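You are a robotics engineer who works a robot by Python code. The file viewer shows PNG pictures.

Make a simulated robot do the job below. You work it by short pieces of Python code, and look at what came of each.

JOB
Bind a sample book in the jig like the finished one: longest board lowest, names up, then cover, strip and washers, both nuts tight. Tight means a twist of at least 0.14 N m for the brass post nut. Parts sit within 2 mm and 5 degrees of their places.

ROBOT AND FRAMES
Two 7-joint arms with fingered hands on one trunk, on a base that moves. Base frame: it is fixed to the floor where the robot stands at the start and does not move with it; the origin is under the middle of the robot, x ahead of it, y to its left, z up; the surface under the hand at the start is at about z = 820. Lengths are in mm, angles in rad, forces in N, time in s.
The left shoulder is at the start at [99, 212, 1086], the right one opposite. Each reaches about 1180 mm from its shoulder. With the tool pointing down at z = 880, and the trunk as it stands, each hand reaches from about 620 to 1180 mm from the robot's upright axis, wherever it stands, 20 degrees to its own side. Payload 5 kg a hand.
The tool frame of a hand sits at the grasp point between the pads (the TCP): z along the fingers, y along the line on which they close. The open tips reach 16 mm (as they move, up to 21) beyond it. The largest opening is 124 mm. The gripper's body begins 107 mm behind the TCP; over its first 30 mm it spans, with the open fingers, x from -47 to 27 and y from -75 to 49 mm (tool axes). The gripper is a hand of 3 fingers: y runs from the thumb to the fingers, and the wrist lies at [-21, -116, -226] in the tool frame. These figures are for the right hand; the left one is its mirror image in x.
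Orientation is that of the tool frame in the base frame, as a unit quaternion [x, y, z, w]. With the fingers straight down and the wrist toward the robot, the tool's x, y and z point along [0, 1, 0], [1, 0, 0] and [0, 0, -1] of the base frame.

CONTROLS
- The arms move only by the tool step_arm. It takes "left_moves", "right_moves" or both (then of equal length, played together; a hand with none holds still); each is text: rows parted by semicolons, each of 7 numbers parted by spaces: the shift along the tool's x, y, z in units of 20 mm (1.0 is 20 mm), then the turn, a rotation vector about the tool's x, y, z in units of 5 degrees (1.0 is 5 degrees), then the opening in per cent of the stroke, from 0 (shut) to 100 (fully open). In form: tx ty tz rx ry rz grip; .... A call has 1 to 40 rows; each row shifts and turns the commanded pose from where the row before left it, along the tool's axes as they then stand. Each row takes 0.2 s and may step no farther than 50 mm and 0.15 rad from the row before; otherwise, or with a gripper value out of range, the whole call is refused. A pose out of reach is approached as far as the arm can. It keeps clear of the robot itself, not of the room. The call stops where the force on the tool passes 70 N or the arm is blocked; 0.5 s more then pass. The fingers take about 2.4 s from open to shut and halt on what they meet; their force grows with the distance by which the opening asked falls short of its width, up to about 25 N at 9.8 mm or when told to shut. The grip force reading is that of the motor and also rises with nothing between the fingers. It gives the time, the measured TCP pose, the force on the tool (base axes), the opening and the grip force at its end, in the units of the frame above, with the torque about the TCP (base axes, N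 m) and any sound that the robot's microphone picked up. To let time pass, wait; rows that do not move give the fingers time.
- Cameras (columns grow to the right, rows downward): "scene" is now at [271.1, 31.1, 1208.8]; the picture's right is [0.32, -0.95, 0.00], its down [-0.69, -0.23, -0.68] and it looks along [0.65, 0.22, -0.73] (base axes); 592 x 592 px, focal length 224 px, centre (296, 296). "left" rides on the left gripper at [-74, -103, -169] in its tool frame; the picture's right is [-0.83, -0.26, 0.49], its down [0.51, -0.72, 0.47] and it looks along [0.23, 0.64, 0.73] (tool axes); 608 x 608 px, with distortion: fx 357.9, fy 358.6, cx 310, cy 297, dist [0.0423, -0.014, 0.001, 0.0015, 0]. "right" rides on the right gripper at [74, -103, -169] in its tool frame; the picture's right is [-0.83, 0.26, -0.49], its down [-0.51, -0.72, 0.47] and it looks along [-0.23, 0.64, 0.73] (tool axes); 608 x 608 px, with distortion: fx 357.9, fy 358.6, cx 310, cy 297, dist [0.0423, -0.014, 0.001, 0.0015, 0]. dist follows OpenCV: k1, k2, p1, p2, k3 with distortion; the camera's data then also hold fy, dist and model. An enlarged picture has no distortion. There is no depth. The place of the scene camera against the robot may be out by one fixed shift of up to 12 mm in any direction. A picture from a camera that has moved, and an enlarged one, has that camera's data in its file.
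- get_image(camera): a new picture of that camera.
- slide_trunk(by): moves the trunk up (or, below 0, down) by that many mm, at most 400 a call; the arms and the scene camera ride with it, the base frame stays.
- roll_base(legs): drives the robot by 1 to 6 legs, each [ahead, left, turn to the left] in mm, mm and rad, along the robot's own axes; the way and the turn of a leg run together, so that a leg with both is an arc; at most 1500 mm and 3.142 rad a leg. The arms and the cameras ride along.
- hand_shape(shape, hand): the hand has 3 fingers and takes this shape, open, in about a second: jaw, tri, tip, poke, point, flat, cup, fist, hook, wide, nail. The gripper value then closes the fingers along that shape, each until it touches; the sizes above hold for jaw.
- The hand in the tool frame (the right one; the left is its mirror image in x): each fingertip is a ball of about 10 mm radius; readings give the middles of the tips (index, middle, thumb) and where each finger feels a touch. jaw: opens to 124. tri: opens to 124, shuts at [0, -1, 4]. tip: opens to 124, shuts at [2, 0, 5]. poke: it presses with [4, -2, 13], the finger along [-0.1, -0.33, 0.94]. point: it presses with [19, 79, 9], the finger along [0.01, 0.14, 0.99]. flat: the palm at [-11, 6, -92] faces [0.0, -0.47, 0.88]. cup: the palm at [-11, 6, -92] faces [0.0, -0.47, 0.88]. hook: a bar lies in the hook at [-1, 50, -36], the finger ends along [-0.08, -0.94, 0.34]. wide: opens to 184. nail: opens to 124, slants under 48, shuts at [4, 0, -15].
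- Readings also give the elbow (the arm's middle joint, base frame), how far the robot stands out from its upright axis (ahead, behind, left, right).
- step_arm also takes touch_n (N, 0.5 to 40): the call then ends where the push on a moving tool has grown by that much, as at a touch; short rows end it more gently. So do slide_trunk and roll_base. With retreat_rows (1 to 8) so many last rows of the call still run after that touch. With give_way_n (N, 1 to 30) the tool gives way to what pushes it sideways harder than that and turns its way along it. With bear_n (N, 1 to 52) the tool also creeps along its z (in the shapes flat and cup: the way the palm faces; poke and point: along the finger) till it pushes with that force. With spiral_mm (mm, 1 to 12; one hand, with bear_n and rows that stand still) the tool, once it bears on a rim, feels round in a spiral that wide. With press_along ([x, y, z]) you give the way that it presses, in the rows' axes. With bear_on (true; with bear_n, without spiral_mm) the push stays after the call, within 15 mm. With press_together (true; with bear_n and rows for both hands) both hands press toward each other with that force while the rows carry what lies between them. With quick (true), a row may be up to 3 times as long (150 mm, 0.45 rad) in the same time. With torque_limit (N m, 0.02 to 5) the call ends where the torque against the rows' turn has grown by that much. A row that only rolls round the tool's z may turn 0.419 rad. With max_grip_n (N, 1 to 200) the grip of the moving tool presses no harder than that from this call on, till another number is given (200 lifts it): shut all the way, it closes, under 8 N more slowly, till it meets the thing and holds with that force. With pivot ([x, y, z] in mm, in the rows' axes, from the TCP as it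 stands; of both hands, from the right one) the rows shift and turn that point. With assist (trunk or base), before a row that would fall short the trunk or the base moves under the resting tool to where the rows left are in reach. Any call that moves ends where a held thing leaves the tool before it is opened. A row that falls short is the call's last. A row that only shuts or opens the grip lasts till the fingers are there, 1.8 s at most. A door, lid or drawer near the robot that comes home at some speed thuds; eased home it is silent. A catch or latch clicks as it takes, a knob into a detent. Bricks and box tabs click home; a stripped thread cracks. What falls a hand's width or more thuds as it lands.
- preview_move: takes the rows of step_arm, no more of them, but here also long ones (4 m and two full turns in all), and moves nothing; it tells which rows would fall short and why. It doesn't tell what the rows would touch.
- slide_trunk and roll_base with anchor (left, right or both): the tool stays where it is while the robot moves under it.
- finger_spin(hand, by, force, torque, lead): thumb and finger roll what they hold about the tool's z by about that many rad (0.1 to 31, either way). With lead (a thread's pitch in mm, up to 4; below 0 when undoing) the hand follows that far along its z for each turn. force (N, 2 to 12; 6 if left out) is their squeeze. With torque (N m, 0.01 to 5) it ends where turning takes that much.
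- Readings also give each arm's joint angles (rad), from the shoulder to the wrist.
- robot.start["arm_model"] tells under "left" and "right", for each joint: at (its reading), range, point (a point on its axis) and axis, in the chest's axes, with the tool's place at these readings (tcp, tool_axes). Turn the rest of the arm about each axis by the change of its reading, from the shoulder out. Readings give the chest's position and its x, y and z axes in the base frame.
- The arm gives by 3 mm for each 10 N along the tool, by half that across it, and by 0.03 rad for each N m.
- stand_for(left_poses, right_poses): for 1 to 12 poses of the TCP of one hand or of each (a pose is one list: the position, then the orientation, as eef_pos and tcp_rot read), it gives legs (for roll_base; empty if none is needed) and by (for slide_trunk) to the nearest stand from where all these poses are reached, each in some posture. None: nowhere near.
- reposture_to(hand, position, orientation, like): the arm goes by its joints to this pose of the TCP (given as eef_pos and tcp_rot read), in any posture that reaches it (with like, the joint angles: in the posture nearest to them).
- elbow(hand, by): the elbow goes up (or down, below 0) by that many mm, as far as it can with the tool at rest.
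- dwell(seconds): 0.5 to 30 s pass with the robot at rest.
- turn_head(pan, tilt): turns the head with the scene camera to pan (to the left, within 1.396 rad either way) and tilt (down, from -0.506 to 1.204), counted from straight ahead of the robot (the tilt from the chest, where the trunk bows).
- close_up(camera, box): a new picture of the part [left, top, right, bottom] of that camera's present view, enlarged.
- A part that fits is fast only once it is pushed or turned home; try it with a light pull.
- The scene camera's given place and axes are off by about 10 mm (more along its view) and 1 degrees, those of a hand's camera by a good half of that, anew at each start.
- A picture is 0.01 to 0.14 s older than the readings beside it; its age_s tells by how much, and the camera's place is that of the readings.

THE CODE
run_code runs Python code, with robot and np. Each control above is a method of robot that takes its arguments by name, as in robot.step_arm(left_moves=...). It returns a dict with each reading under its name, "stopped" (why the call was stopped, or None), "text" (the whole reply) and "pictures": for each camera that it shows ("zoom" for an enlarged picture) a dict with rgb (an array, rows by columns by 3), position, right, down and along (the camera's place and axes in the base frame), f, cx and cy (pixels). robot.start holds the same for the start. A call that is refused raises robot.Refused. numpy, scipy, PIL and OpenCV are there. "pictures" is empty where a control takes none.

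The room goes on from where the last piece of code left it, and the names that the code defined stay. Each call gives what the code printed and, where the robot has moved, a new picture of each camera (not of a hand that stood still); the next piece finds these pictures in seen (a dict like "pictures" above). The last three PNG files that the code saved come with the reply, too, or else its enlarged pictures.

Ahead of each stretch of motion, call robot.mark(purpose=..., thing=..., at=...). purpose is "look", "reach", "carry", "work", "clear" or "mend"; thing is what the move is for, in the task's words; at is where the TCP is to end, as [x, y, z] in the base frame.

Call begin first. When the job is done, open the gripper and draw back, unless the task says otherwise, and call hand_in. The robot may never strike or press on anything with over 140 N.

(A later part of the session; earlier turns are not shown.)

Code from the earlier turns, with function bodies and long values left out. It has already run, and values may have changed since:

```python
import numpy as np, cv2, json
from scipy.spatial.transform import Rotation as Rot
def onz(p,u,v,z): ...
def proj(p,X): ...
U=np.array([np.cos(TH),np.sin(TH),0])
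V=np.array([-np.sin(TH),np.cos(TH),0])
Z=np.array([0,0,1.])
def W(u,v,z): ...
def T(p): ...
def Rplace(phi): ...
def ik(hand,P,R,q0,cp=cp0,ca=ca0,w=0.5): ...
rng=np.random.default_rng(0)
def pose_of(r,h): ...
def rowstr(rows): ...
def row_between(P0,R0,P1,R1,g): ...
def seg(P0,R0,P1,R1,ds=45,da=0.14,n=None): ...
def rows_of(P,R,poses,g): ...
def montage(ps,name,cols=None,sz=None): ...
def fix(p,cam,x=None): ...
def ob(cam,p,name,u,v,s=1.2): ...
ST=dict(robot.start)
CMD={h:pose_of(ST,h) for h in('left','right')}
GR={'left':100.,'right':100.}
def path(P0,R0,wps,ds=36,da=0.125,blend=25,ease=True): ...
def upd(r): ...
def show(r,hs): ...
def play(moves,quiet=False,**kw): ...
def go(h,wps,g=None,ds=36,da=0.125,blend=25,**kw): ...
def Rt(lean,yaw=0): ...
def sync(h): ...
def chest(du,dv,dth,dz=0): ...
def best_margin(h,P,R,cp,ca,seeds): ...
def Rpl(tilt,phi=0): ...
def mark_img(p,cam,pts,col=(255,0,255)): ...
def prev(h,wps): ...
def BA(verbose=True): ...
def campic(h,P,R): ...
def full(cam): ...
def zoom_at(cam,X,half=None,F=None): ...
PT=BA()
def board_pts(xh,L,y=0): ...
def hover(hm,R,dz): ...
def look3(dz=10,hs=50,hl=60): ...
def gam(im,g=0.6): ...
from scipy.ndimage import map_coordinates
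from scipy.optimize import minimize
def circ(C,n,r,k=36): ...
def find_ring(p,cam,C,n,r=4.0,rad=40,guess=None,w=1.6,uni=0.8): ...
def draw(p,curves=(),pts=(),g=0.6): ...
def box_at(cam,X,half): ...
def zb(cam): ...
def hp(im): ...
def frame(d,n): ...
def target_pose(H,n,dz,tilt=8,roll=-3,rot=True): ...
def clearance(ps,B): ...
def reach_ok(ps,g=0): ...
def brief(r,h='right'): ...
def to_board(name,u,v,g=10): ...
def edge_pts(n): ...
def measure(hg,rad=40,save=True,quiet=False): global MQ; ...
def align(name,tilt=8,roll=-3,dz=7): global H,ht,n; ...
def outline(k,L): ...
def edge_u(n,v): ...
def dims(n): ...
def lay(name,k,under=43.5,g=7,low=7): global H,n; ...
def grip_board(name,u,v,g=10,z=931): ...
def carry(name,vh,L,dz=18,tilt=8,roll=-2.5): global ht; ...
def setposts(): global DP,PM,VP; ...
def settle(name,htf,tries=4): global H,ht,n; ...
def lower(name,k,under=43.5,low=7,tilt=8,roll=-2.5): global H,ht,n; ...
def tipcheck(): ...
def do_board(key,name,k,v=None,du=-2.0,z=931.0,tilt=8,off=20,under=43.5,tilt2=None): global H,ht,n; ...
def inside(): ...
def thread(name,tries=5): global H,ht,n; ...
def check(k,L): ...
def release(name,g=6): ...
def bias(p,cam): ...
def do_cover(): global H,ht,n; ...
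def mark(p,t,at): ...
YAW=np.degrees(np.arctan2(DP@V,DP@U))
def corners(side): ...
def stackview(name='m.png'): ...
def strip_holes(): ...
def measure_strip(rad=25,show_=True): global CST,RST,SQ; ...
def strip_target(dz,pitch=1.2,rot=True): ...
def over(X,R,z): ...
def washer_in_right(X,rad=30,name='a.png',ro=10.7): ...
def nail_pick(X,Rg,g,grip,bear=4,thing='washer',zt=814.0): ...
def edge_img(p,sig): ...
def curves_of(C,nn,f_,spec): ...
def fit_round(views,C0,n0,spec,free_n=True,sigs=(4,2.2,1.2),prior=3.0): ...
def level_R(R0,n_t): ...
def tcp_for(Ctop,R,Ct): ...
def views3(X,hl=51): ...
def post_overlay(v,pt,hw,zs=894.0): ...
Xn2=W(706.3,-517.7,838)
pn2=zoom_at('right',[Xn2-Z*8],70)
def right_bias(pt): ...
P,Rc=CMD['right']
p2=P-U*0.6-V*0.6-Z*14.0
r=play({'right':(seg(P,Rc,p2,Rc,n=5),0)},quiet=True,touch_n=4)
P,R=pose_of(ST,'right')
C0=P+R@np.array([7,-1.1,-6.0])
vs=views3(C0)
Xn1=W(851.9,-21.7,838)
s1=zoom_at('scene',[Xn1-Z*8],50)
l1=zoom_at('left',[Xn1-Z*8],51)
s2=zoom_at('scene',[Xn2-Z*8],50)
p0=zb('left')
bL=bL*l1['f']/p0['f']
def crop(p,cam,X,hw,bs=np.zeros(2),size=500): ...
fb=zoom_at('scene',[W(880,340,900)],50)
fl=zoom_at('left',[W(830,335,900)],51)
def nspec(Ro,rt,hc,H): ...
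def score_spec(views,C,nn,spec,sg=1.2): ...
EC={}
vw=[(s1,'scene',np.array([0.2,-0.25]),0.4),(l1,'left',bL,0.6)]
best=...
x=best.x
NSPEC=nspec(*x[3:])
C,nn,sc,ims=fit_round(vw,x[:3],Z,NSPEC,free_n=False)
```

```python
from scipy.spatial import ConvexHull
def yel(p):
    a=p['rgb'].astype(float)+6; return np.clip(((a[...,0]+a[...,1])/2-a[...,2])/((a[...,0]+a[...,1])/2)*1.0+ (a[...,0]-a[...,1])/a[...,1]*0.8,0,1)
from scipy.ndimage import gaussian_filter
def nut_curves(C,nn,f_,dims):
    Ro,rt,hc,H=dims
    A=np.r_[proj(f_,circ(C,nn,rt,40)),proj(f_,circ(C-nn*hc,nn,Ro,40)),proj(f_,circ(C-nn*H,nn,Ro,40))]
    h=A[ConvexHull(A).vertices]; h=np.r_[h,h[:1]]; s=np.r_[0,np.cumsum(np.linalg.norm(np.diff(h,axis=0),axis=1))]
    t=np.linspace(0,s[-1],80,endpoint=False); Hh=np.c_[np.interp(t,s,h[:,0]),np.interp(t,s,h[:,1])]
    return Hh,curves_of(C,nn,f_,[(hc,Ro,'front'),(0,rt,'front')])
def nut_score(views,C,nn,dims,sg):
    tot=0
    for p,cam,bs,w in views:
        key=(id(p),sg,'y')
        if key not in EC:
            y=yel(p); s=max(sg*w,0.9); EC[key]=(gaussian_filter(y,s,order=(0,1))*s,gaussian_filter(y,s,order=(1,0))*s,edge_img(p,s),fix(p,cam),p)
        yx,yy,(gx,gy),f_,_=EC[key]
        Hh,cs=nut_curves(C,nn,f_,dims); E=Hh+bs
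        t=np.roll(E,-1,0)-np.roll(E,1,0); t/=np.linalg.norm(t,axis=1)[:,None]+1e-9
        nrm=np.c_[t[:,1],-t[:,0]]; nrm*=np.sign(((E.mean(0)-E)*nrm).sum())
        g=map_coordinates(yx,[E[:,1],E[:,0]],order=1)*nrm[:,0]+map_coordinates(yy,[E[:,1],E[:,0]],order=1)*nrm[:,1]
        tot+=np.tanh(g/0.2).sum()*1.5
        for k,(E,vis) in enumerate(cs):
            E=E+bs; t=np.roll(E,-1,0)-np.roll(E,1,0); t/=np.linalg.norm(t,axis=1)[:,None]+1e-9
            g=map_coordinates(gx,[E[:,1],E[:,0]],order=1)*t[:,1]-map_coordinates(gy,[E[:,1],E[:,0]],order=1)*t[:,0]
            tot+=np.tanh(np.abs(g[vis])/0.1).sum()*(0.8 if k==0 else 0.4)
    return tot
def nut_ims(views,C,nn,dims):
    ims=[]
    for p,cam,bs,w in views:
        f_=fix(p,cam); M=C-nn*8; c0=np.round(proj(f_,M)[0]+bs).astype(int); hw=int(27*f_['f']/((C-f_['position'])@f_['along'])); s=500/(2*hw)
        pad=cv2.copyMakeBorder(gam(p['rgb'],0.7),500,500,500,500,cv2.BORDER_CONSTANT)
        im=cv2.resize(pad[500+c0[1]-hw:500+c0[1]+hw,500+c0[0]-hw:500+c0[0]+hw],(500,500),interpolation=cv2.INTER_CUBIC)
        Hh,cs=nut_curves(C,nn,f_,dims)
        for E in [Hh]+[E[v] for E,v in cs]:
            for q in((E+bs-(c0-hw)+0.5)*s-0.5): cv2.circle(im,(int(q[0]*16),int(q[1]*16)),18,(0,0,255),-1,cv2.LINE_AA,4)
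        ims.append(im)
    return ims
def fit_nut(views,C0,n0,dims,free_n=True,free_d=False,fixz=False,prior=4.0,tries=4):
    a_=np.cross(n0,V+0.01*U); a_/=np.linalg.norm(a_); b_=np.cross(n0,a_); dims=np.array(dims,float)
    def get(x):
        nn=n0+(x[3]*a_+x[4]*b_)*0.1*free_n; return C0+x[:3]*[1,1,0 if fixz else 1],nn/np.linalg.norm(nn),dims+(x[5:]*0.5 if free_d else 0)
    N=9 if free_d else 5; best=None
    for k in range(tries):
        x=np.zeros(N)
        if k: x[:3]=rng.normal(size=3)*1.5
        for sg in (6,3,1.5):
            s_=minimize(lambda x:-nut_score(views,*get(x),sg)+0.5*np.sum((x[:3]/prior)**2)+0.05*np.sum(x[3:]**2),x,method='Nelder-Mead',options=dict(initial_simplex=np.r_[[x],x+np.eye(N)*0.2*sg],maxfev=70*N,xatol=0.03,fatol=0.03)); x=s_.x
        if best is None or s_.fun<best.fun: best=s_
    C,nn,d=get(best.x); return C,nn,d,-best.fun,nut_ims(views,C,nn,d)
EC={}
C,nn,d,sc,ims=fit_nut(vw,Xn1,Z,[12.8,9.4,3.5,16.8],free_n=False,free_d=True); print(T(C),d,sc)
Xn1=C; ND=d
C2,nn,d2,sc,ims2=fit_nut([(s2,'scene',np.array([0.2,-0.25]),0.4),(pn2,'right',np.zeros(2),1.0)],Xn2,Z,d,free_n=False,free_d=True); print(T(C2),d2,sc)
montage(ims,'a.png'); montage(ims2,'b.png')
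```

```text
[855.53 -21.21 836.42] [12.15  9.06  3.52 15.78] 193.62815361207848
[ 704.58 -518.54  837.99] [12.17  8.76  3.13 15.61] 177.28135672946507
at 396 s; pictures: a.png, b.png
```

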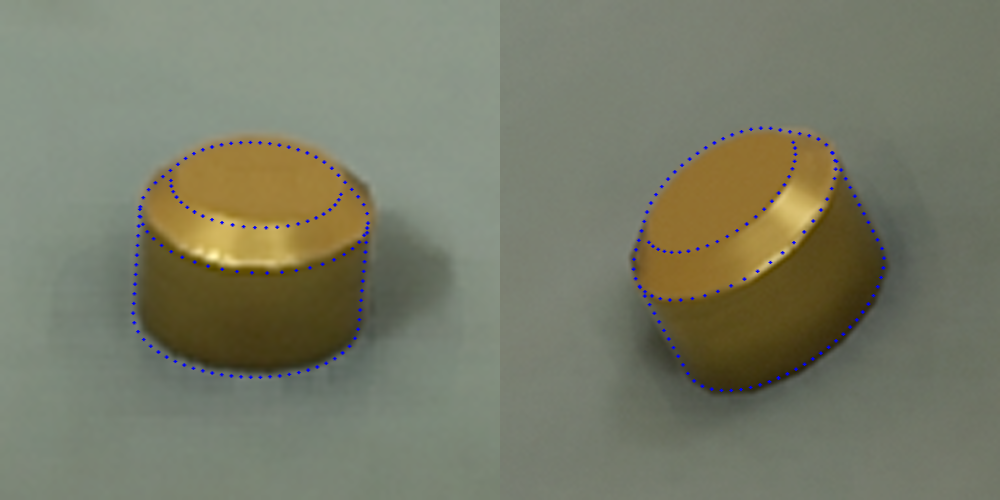

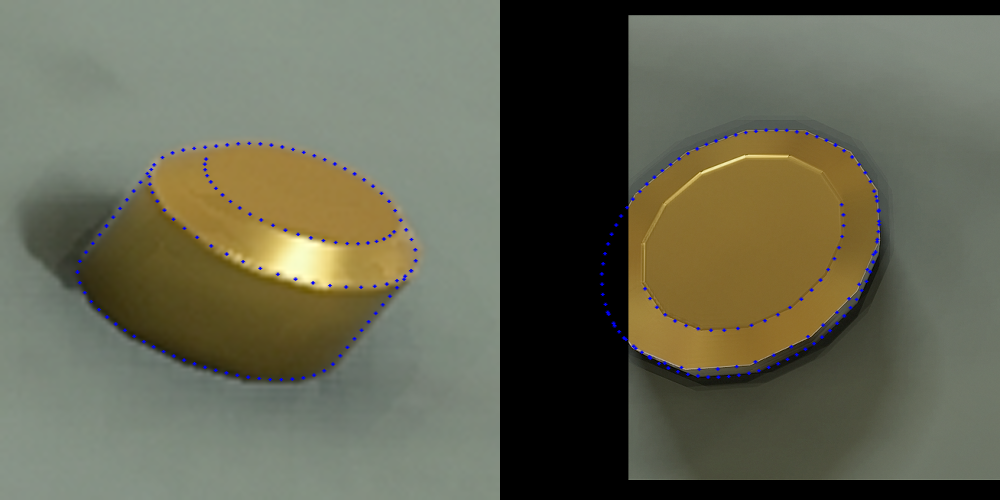

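```python
ND=np.array([12.4,9.1,3.3,16.0]); Xn1=W(855.5,-21.2,837); Xn2=W(704.6,-518.5,837)
sync('right'); P,Rc=CMD['right']
Rg=Rt(0,90+YAW); PCt=np.array([2.0,0,0])
top=P+Z*48+U*6-V*4
mark('clear','washer',top)
r=play({'right':([(P,Rc),(P+Z*5,Rc),(P+Z*20,Rc),(P+Z*38+U*2,Rc),(top,Rc)],[28,28,30,40,50])},quiet=True)
hov=np.r_[(Xn1-Rg@PCt)[:2],862]
mark('reach','brass post nut',hov)
r=upd(robot.hand_shape(shape='tip',hand='right')); GR['right']=100; print(r['right_fingertips'],r['right_opening'])
P,Rc=CMD['right']
ps=path(P,Rc,[(hov+Z*55-U*25+V*12,Rg),(hov,Rg)],ds=36,blend=22); reach_ok(ps,35)
r=play({'right':(ps,35)},quiet=True); brief(r); print(T(hov),r['right_fingertips'])
p=zoom_at('right',[Xn1-Z*8],70); s1=zoom_at('scene',[Xn1-Z*8],50); EC={}
C,nn,d,sc,ims=fit_nut([(p,'right',np.zeros(2),1.0)],Xn1,Z,ND,free_n=False,fixz=True); print(T(C),sc)
montage(ims+[gam(s1['rgb'],0.7)],'a.png')
```

```text
[[-0.1, 69.0, 2.8], [-13.3, -4.3, -56.2], [-0.9, -71.1, 3.1]] 110.9
  at [858.13 -19.58 861.6 ] open 44.3 gf 0.1 F [-0.1, 0.2, -0.4] touch None q6 -1.365 []
[857.5  -21.19 862.  ] [[0.9, 31.0, 5.7], [-12.4, -3.6, -56.0], [0.1, -31.7, 2.9]]
[853.24 -20.44 837.  ] 106.27627468053105
at 403 s; pictures: scene, right, a.png
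```

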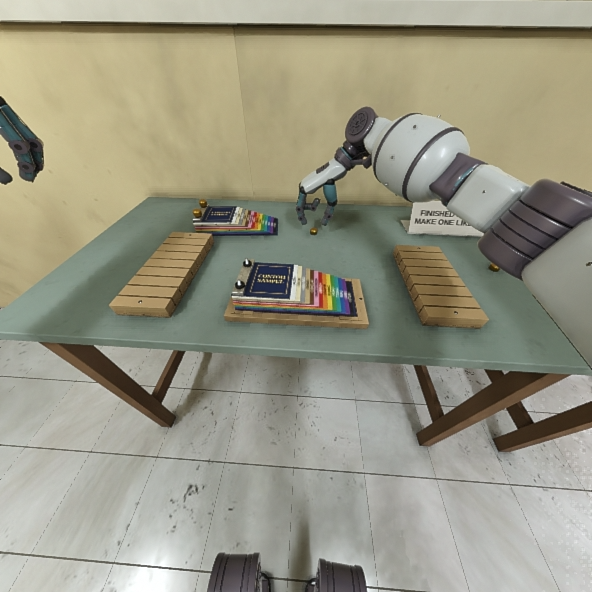

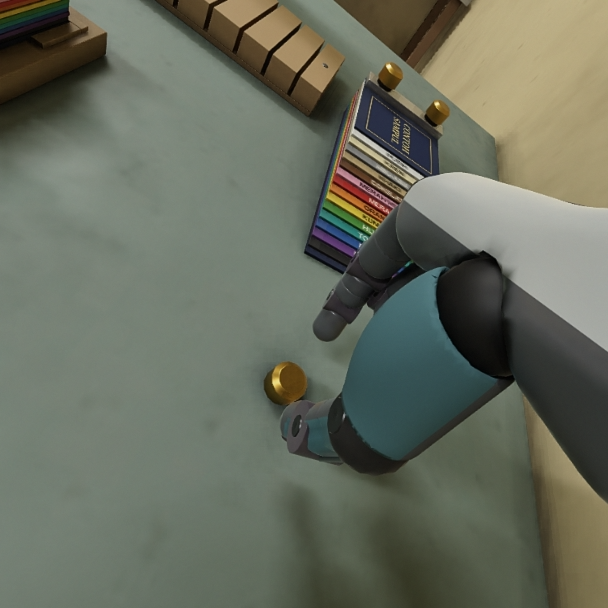

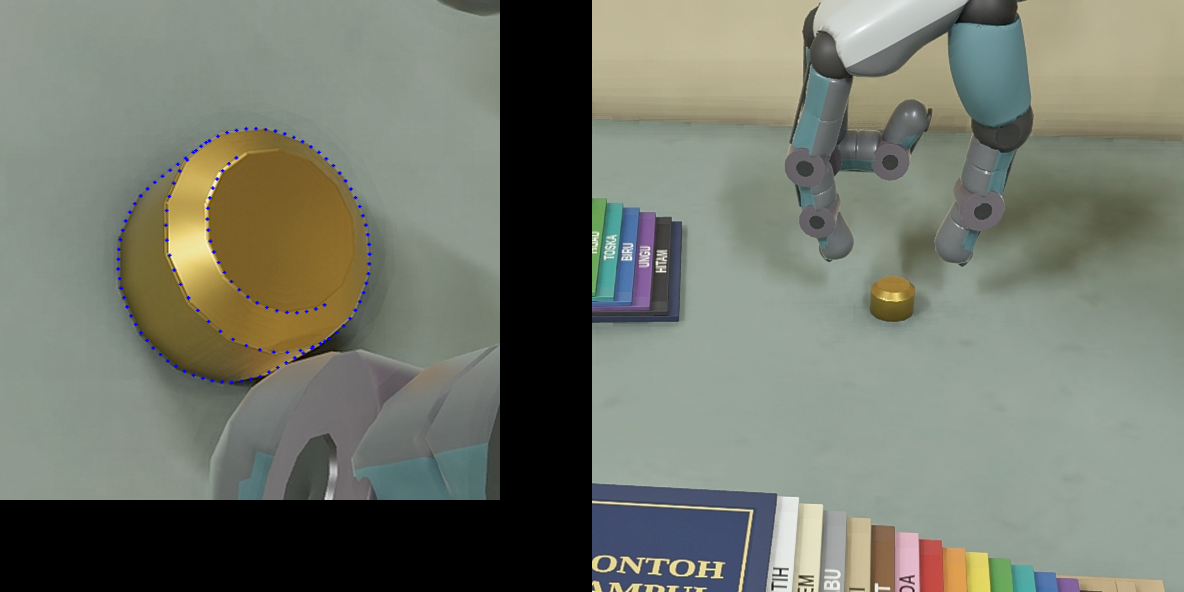

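```python
Xn=C.copy()
Rg2=Rg@Rot.from_rotvec([np.radians(-3.5),0,0]).as_matrix(); PCt=np.array([1.0,-0.3,4.8])
def over_t(X,R,z): return np.r_[(X-R@PCt)[:2],z]
sync('right'); P,Rc=CMD['right']; p1=over_t(Xn,Rg2,846); p2=over_t(Xn,Rg2,834)
mark('reach','brass post nut',over_t(Xn,Rg2,837))
r=play({'right':(seg(P,Rc,p1,Rg2,n=3)+seg(p1,Rg2,p2,Rg2,n=4),28)},quiet=True,touch_n=2); brief(r); print(r['right_fingertips'])
P,R=pose_of(ST,'right'); print([T(P+R@np.array(t)) for t in r['right_fingertips']],T(Xn))
montage([gam(zoom_at('right',[Xn1-Z*8],70)['rgb'],0.7),gam(zoom_at('scene',[Xn1-Z*8],50)['rgb'],0.7)],'a.png')
```

```text
right uvz [852.91 -20.2  836.2 ] err [-1.33  0.24  2.2 ] [-0.14  0.03 -0.11] open 35.9 gf 0.1 F [0.6, -0.6, 0.1] Tq [-0.02, 0.0, 0.02] elbow [ 478.94 -345.94 1020.6 ] q [2.026, 0.358, -1.251, 0.939, 1.901, -1.323, -1.082]
  t 404.9 stopped: stopped in row 7 (right hand): the force on the tool changed by as much as was asked; the commanded pose now lies on the row's line, as far along as the tool got ["right joints allow a turn about the tool's z of: [3.665, -0.524]", "stopped in row 7 (right hand): the force on the tool changed by as much as was asked; the commanded pose now lies on the row's line, as far along as the tool got"]
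  resync right
  at [852.91 -20.2  836.2 ] open 35.9 gf 0.1 F [0.6, -0.6, 0.1] touch [None, None, [4.7, -33.0, 15.9]] q6 -1.323 []
[[1.0, 27.2, 4.8], [-12.7, -3.8, -57.4], [-0.1, -29.1, 2.9]]
[array([851.8 ,   7.24, 833.  ]), array([865.67, -27.3 , 893.27]), array([853.12, -49.07, 831.6 ])] [853.24 -20.44 837.  ]
at 405 s; pictures: scene, right, a.png
```

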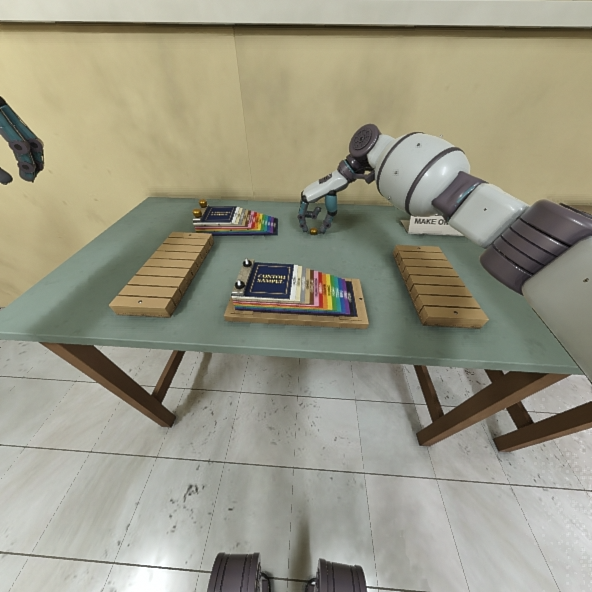

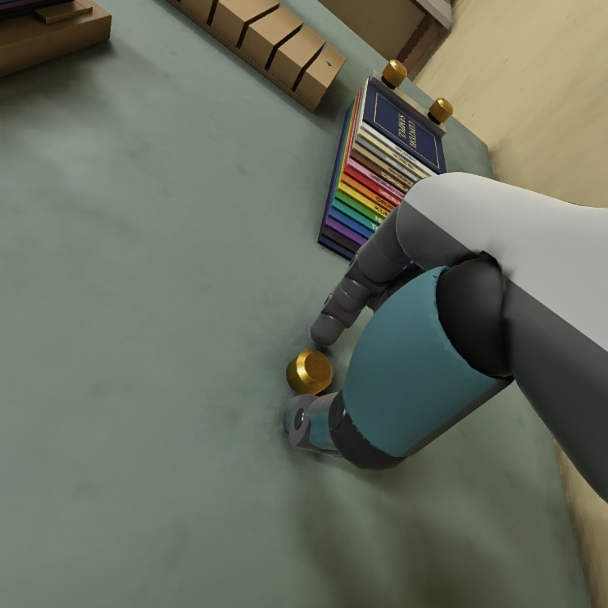

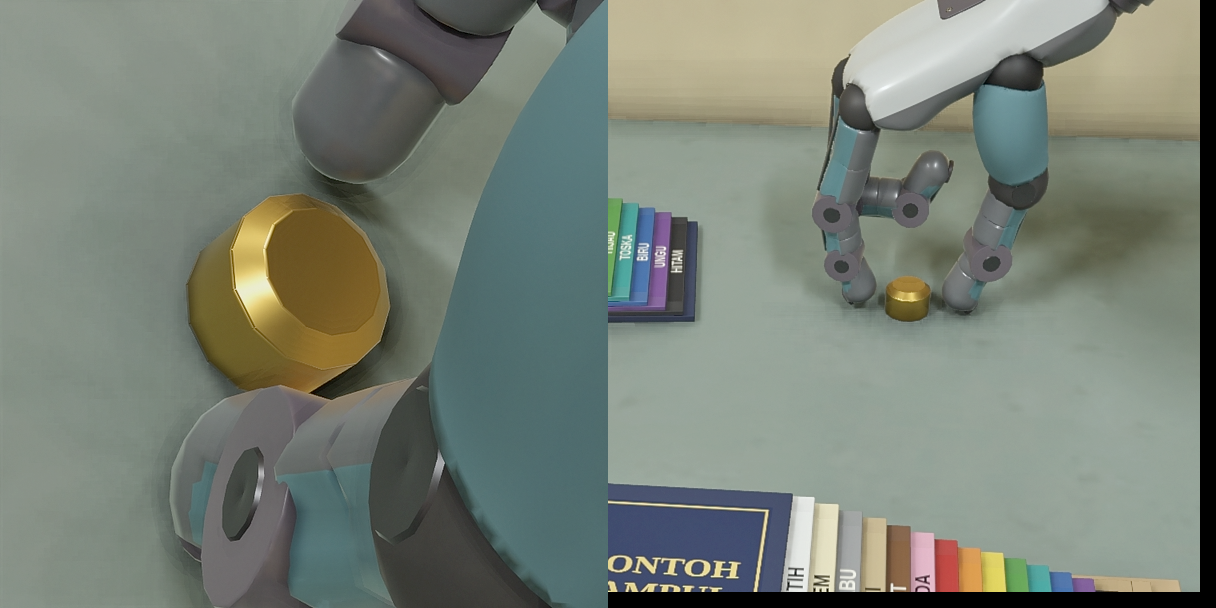

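```python
sync('right'); P,Rc=CMD['right']
r=play({'right':([(P,Rc)]*3,0)},quiet=True,max_grip_n=12); brief(r); print(r['right_fingertips'])
P,R=pose_of(ST,'right'); print([T(P+R@np.array(t)) for t in r['right_fingertips']],[T(P+R@np.array(t)) for t in r['right_touch'] if t is not None])
montage([gam(zoom_at('right',[Xn1-Z*8],70)['rgb'],0.7),crop(zoom_at('scene',[Xn1-Z*8],50),'scene',Xn1-Z*5,75,size=600)],'a.png')
```

```text
at [853.01 -20.22 836.2 ] open 21.4 gf 12.2 F [0.6, 0.2, 0.8] touch [[1.6, 11.2, 6.0], None, [0.3, -12.9, 3.8]] q6 -1.323 []
[[2.8, 17.5, 4.8], [-12.6, -4.9, -67.2], [-0.3, -21.1, 3.0]]
[array([850.14,  -2.48, 832.43]), array([865.68, -29.  , 902.99]), array([853.39, -41.11, 831.97])] [array([851.36,  -8.69, 830.87]), array([852.75, -32.88, 831.65])]
at 407 s; pictures: scene, right, a.png
```

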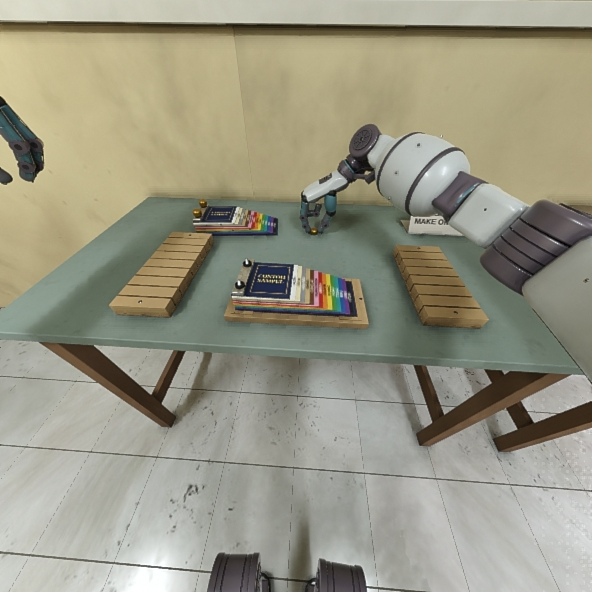

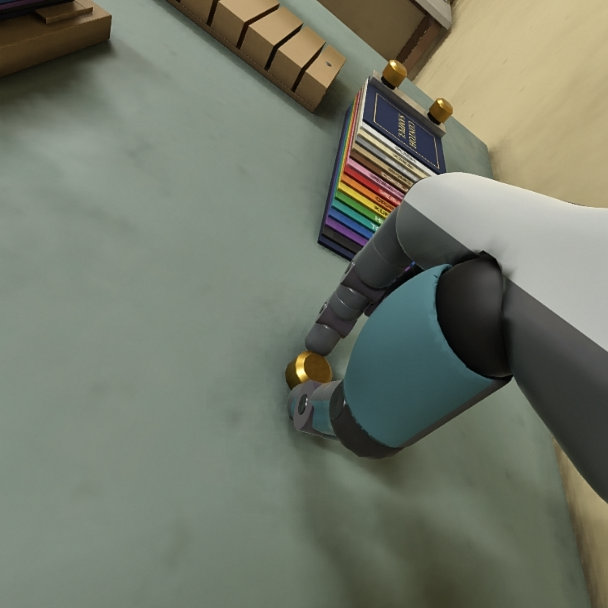

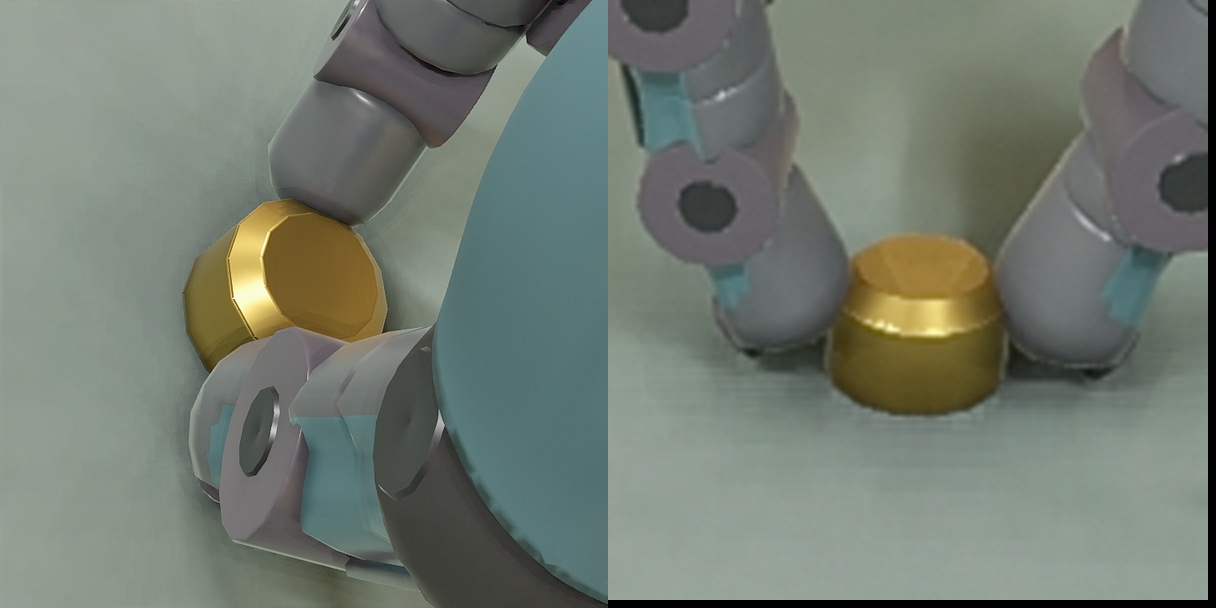

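```python
P,Rc=CMD['right']
mark('carry','brass post nut',P+Z*26)
r=play({'right':([(P+Z*4,Rc),(P+Z*13,Rc),(P+Z*26,Rc)],0)},quiet=True); brief(r); print(r['right_fingertips'])
P,R=pose_of(ST,'right'); C0=P+R@np.array([0.8,-0.9,-0.5])
vs=views3(C0-Z*8); vs[0]=(zoom_at('right',[C0-Z*8],70),)+vs[0][1:]; EC={}
C,nn,d,sc,ims=fit_nut(vs[:2],C0,Z,ND); print(T(C),T(nn),sc,'tool',R.T@(C-P),R.T@nn)
montage(ims+[crop(vs[2][0],'left',C0,110,vs[2][2])],'a.png')
```

```text
right uvz [854.   -20.79 863.1 ] err [ 1.09 -0.59  0.9 ] [0. 0. 0.] open 4.1 gf 0.0 F [0.4, 0.6, 0.4] Tq [-0.01, 0.01, 0.01] elbow [ 479.27 -344.68 1030.7 ] q [2.049, 0.356, -1.236, 0.939, 1.899, -1.349, -1.063]
  t 408.2 stopped: stopped in row 3 (right hand): the held thing left the tool; the commanded pose is now the measured one ["right joints allow a turn about the tool's z of: [3.665, -0.524]", 'stopped in row 3 (right hand): the held thing left the tool; the commanded pose is now the measured one']
  resync right
  at [854.   -20.79 863.1 ] open 4.1 gf 0.0 F [0.4, 0.6, 0.4] touch None q6 -1.349 []
[[2.8, 12.3, 5.2], [-13.2, -4.3, -57.1], [0.3, -14.2, 4.8]]
left bias [ 8.61 -7.28] 0.800803542137146
[855.74 -24.35 853.77] [ 0.12 -0.09  0.99] 25.892178015304278 tool [-1.73 -4.11  9.11] [-0.12 -0.04 -0.99]
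at 408 s; pictures: scene, right, a.png
```

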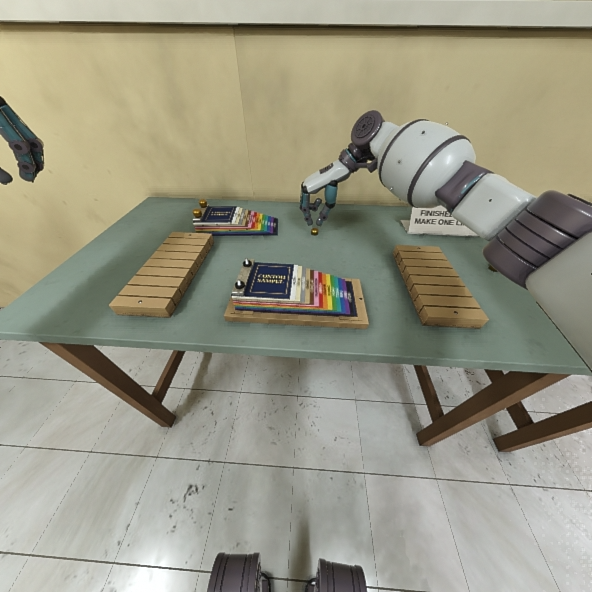

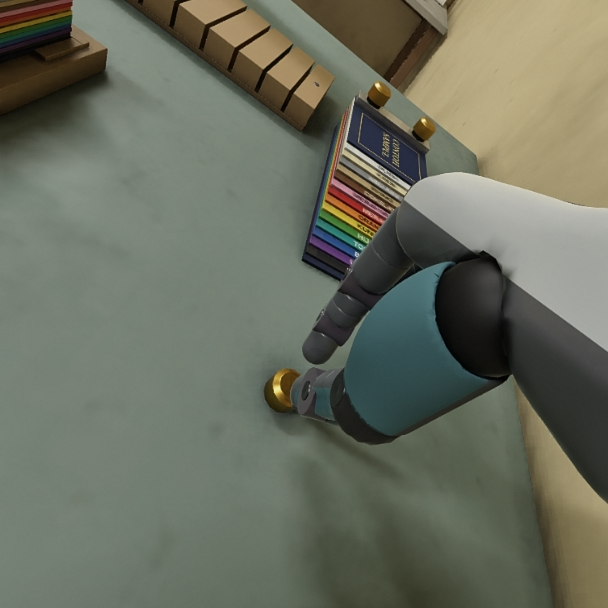

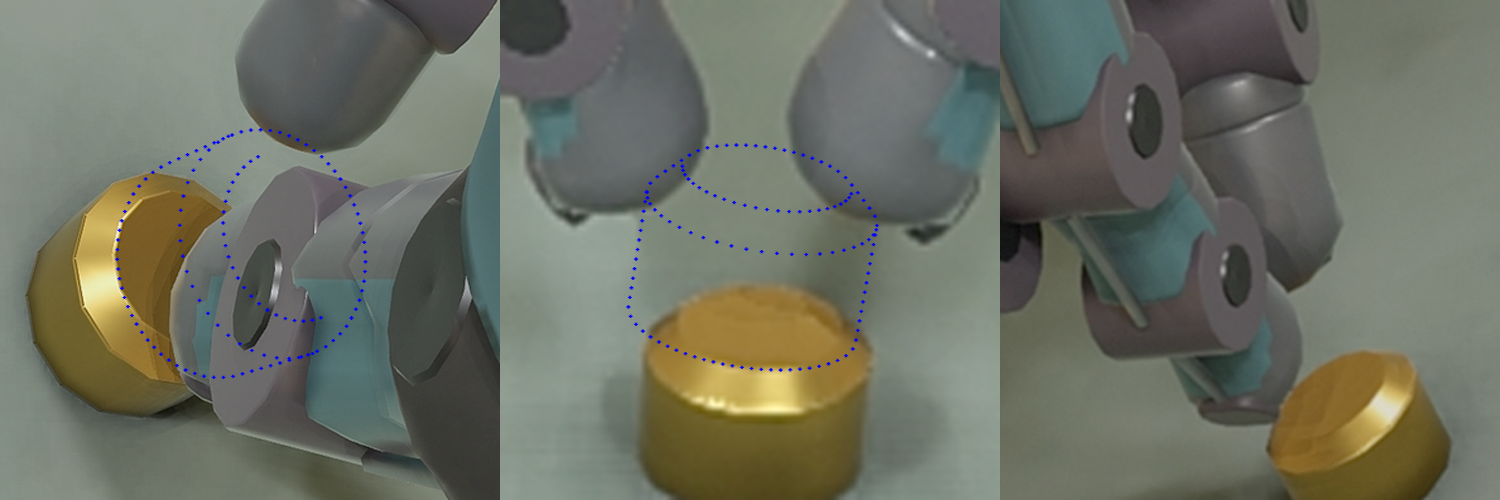

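```python
mark('mend','brass post nut',over(Xn,Rt(0,90),815))
r=upd(robot.hand_shape(shape='nail',hand='right')); GR['right']=100; print(r['right_fingertips'],r['right_opening'])
vs=views3(Xn1-Z*8); vs[0]=(zoom_at('right',[Xn1-Z*8],70),)+vs[0][1:]; EC={}
C,nn,d,sc,ims=fit_nut(vs[:1],Xn,Z,ND,free_n=False,fixz=True); print('right',T(C),sc)
C_,nn,d,sc,ims2=fit_nut(vs[1:],Xn1,Z,ND,free_n=False); print('still cams',T(C_),sc)
montage(ims+ims2,'a.png')
```

```text
[[0.9, 64.8, 4.6], [-13.2, -4.3, -57.1], [0.1, -69.1, 3.4]] 112.7
left bias [ 8.03 -6.62] 0.8128805756568909
right [851.57 -23.69 837.  ] 103.04806016201923
still cams [854.23 -24.27 836.52] 178.32905294620164
at 409 s; pictures: scene, right, a.png
```

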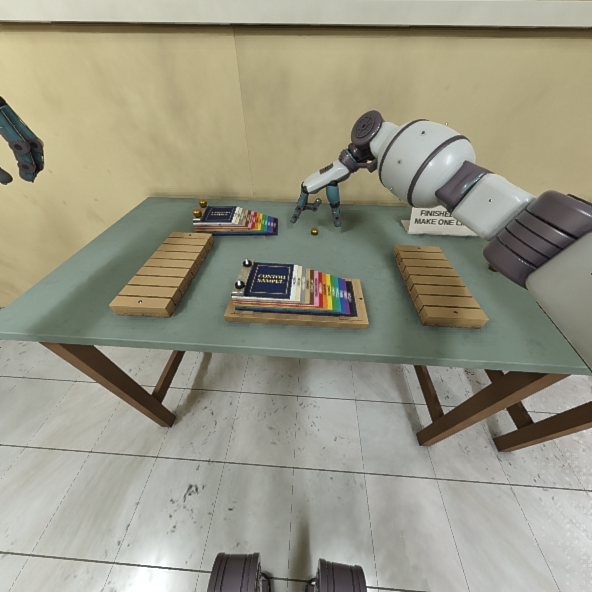

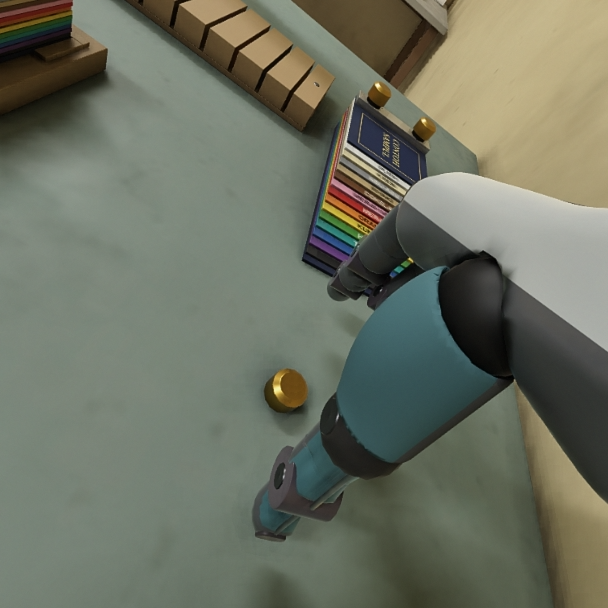

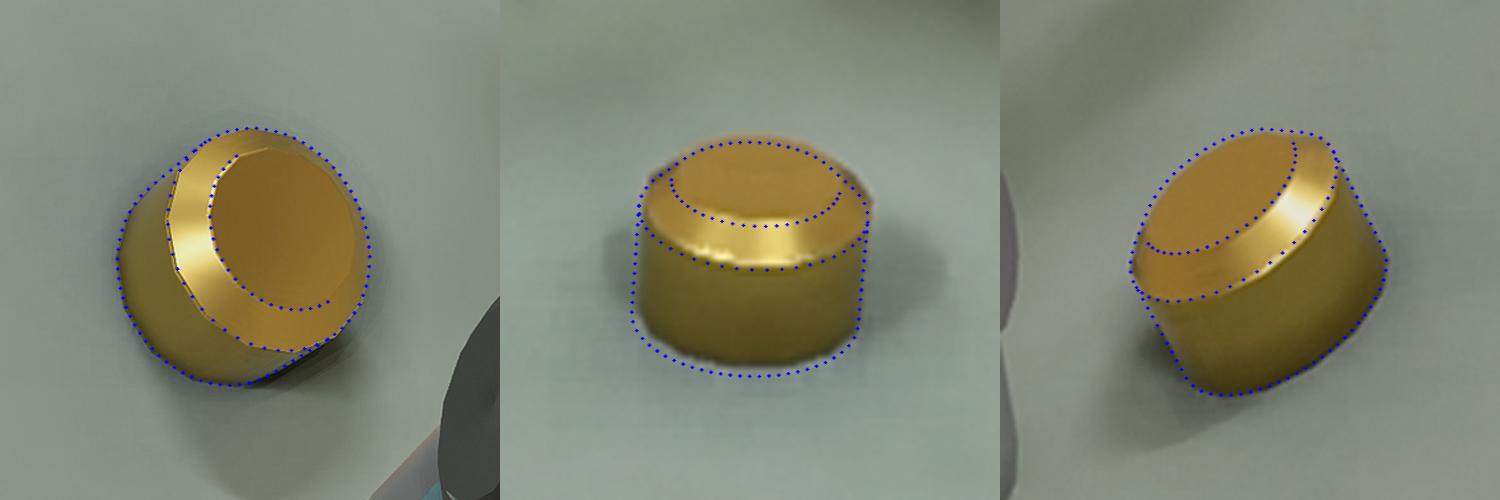

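```python
Xn=C.copy(); Rg3=Rg@Rot.from_rotvec([np.radians(-1.2),0,0]).as_matrix()
sync('right'); P,Rc=CMD['right']; p1=over(Xn,Rg3,842)
r=play({'right':(seg(P,Rc,p1,Rg3,n=8),29)},quiet=True); brief(r); print(r['right_fingertips'])
nail_pick(Xn,Rg3,29,10,bear=3,zt=813.0)
P,R=pose_of(ST,'right'); print([T(P+R@np.array(t)) for t in ST['right_fingertips']],[T(P+R@np.array(t)) for t in ST['right_touch'] if t is not None])
montage([gam(zoom_at('right',[Xn1-Z*8],70)['rgb'],0.7),crop(zoom_at('scene',[Xn1-Z*8],50),'scene',Xn1-Z*5,75,size=600)],'a.png')
```

```text
at [854.78 -22.95 842.2 ] open 38.3 gf 0.1 F [0.2, -0.5, -0.4] touch None q6 -1.346 []
[[3.5, 28.5, -15.1], [-13.2, -4.3, -57.1], [3.2, -31.6, -16.1]]
  at [855.82 -22.91 813.7 ] open 36.7 gf 0.1 F [1.4, 0.7, 3.4] touch [[8.7, 23.5, -4.5], None, [2.6, -28.5, -5.9]] q6 -1.326 []
  off [-0.46  0.25  0.  ]
  resync right
  resync right
  at [855.74 -24.44 813.4 ] open 20.8 gf 10.3 F [1.1, -0.2, 1.0] touch [[6.0, 11.1, -15.1], None, [3.4, -13.4, -19.2]] q6 -1.326 []
[[4.9, 17.8, -15.7], [-12.4, -5.2, -61.2], [2.7, -21.0, -18.5]]
[array([850.75,  -7.07, 829.55]), array([868.36, -31.04, 874.42]), array([853.25, -45.91, 831.39])] [array([849.7 , -13.76, 828.78]), array([852.5 , -38.33, 832.27])]
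at 415 s; pictures: scene, right, a.png
```

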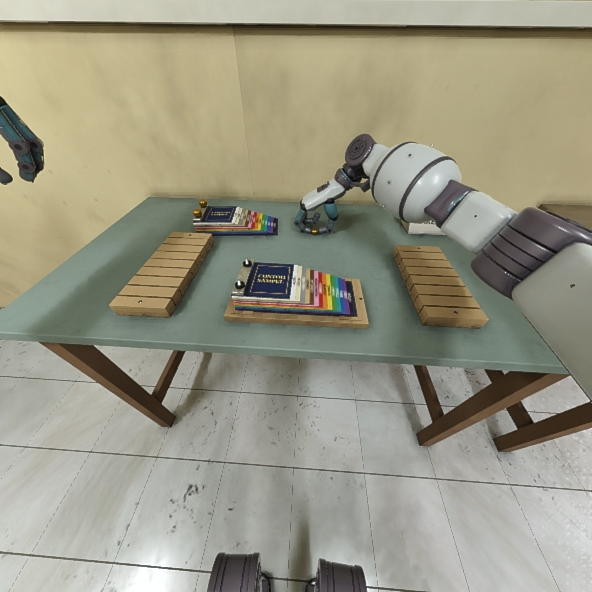

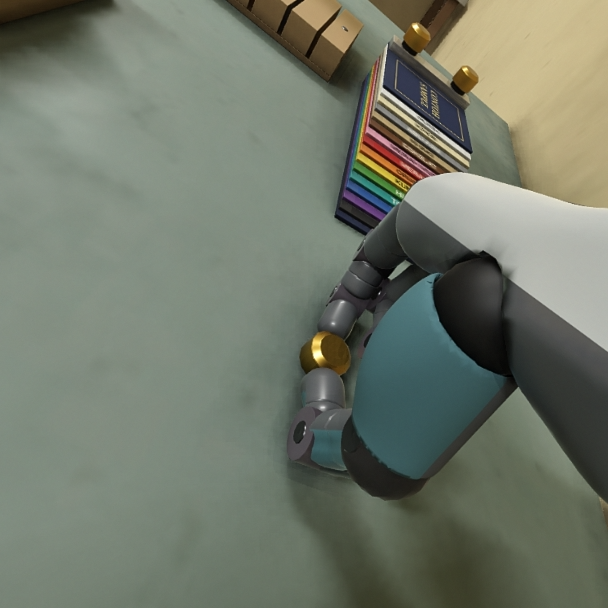

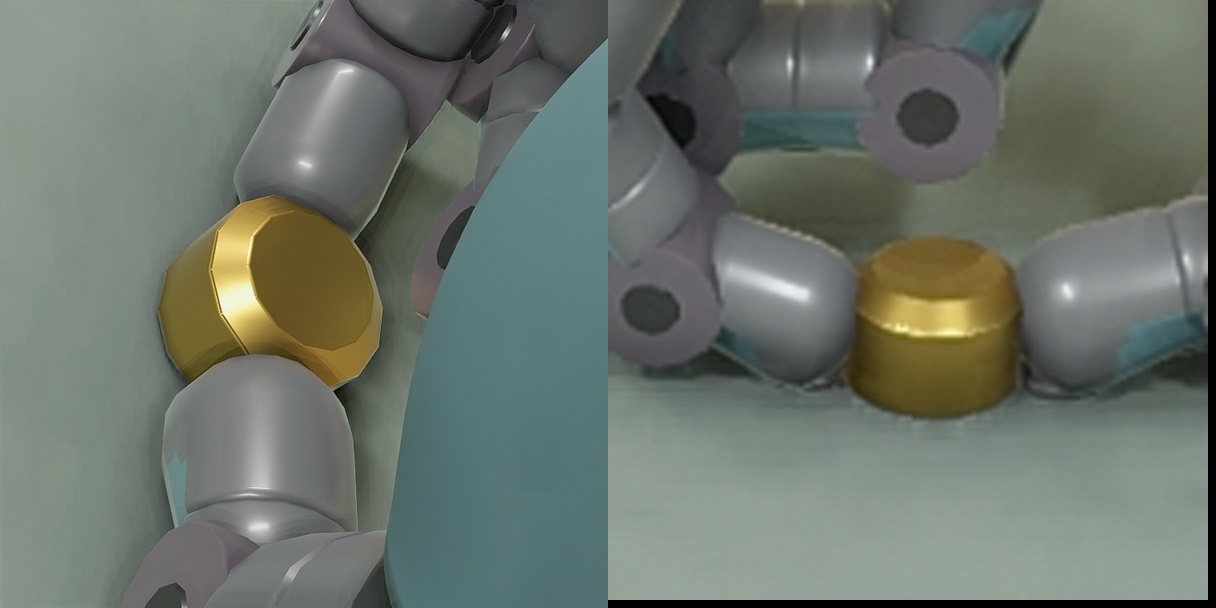

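```python
P,Rc=CMD['right']
mark('carry','brass post nut',P+Z*26)
r=play({'right':([(P+Z*4,Rc),(P+Z*11,Rc),(P+Z*19,Rc),(P+Z*26,Rc)],0)},quiet=True); brief(r); print(r['right_fingertips'])
P,R=pose_of(ST,'right'); C0=P+R@np.array([3.8,-1.2,-21.5])
vs=views3(C0-Z*8); vs[0]=(zoom_at('right',[C0-Z*8],70),)+vs[0][1:]; EC={}
C,nn,d,sc,ims=fit_nut(vs[:2],C0,Z,ND); print(T(C),T(nn),sc,'tool',R.T@(C-P),R.T@nn)
montage(ims+[crop(vs[2][0],'left',C0,110,vs[2][2])],'a.png')
```

```text
at [857.2  -23.16 838.5 ] open 19.0 gf 10.1 F [-1.5, -0.1, -1.4] touch [[5.3, 10.4, -16.9], None, [3.8, -13.4, -19.6]] q6 -1.353 []
[[5.0, 18.1, -15.0], [-12.6, -4.1, -70.6], [2.9, -20.8, -16.4]]
left bias [ 8.15 -6.49] 0.8191903829574585
[851.72 -24.94 863.72] [0.01 0.05 1.  ] 153.05200773323222 tool [  5.52  -1.12 -25.25] [-0.01  0.07 -1.  ]
at 416 s; pictures: scene, right, a.png
```

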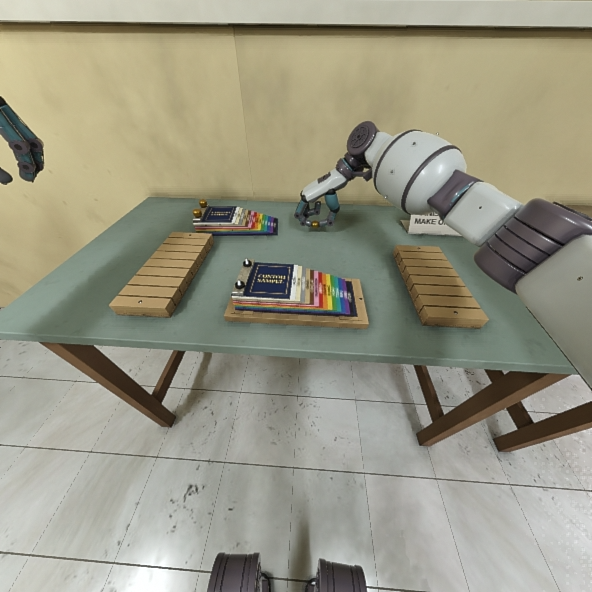

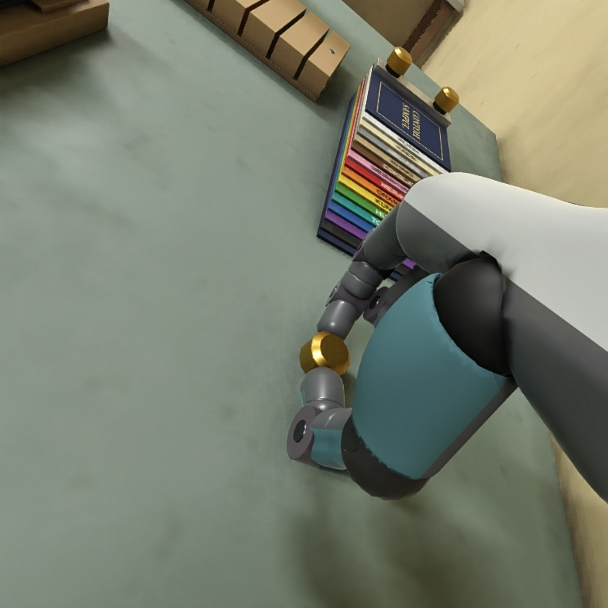

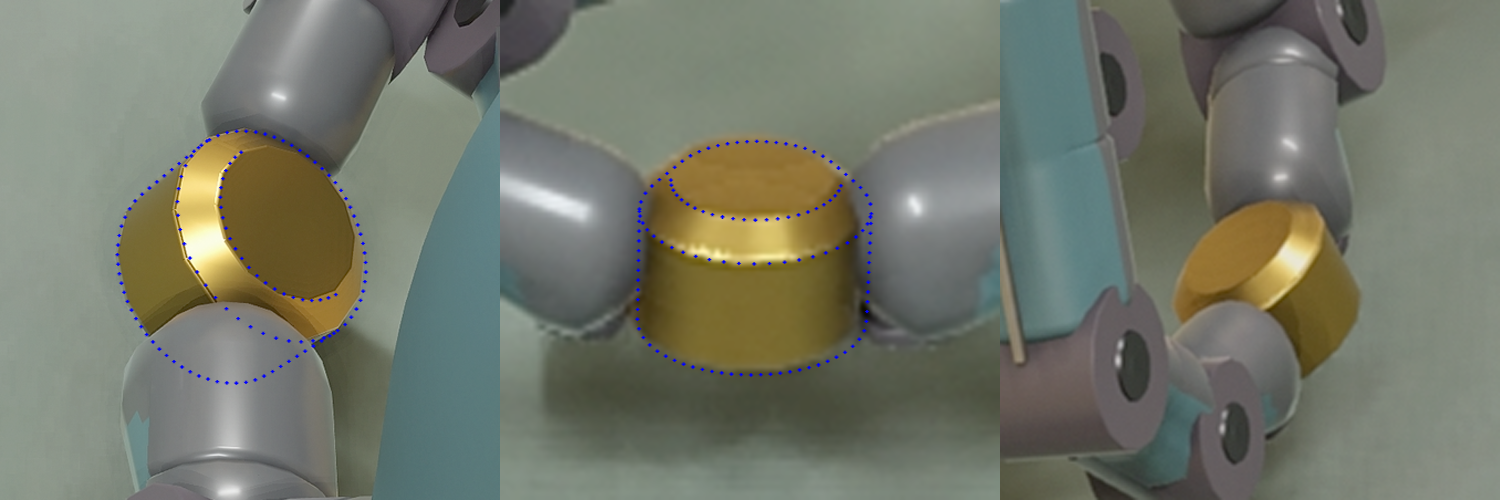

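```python
Ct=np.array([5.0,-1.2,-24.5]); nt=np.array([-0.01,0.06,-1.0]); nt/=np.linalg.norm(nt)
R1=level_R(Rt(0,90+YAW),nt); hov=tcp_for(PT['ptF']+Z*(16+8),R1,Ct)
sync('right'); P,R=CMD['right']
ps=path(P,R,[(W(830,-8,905),R),(hov+Z*22+U*40-V*22,R1),(hov,R1)],ds=30,blend=22)
print([T(p_).round() for p_,_ in ps]); reach_ok(ps)
mark('carry','brass post nut',hov)
r=play({'right':(ps,0)},quiet=True); brief(r); print(T(hov))
def measure_nut(Ct,nt,pt,ref='ptN',bR=None):
    global EC
    EC={}
    P,R=pose_of(ST,'right'); C0=P+R@Ct
    vs=views3(C0-Z*12); pr=zoom_at('right',[C0-Z*14],75)
    if bR is None:
        b,pN=right_bias(PT[ref]); bR=b/pN['f']
    vr=(pr,'right',bR*pr['f'],1.0)
    C,nn,d,sc,ims=fit_nut([vr,vs[1]],C0,R@nt,ND); B=C-nn*16
    print('bR',bR*2140,'top',T(C),'bottom',T(B),'post',T(pt),'n',T(nn),round(sc),'tool',R.T@(C-P),R.T@nn)
    montage(ims+[post_overlay(vs[1],pt,50)[50:550,50:550]],'a.png')
    return C,nn,vs,vr
C,nn,vs,vr=measure_nut(Ct,nt,PT['ptF'])
montage([post_overlay(vr,PT['ptF'],100),post_overlay(vs[2],PT['ptF'],150)],'b.png')
```

```text
[array([853., -21., 850.]), array([843., -15., 874.]), array([832.,  -9., 898.]), array([812.,   2., 907.]), array([789.,  15., 911.]), array([765.,  29., 914.]), array([742.,  42., 917.]), array([718.,  56., 920.]), array([695.,  69., 923.]), array([671.,  82., 926.]), array([648.,  96., 929.]), array([624., 109., 930.]), array([602., 121., 921.]), array([590., 128., 914.]), array([583., 132., 911.])]
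  at [582.67 133.05 911.8 ] open 18.9 gf 10.2 F [-0.1, 0.3, -1.5] touch [[5.4, 10.9, -16.8], None, [4.1, -13.2, -18.3]] q6 -1.112 []
[583.05 131.65 910.75]
left bias [ 8.53 -7.47] 0.7987626194953918
bR [16.58 -6.33] top [577.24 131.74 933.96] bottom [577.22 131.19 917.97] post [577.82 128.95 911.08] n [0.   0.03 1.  ] 167 tool [  5.18   0.08 -22.26] [-0.01  0.1  -1.  ]
at 420 s; pictures: scene, right, a.png, b.png
```

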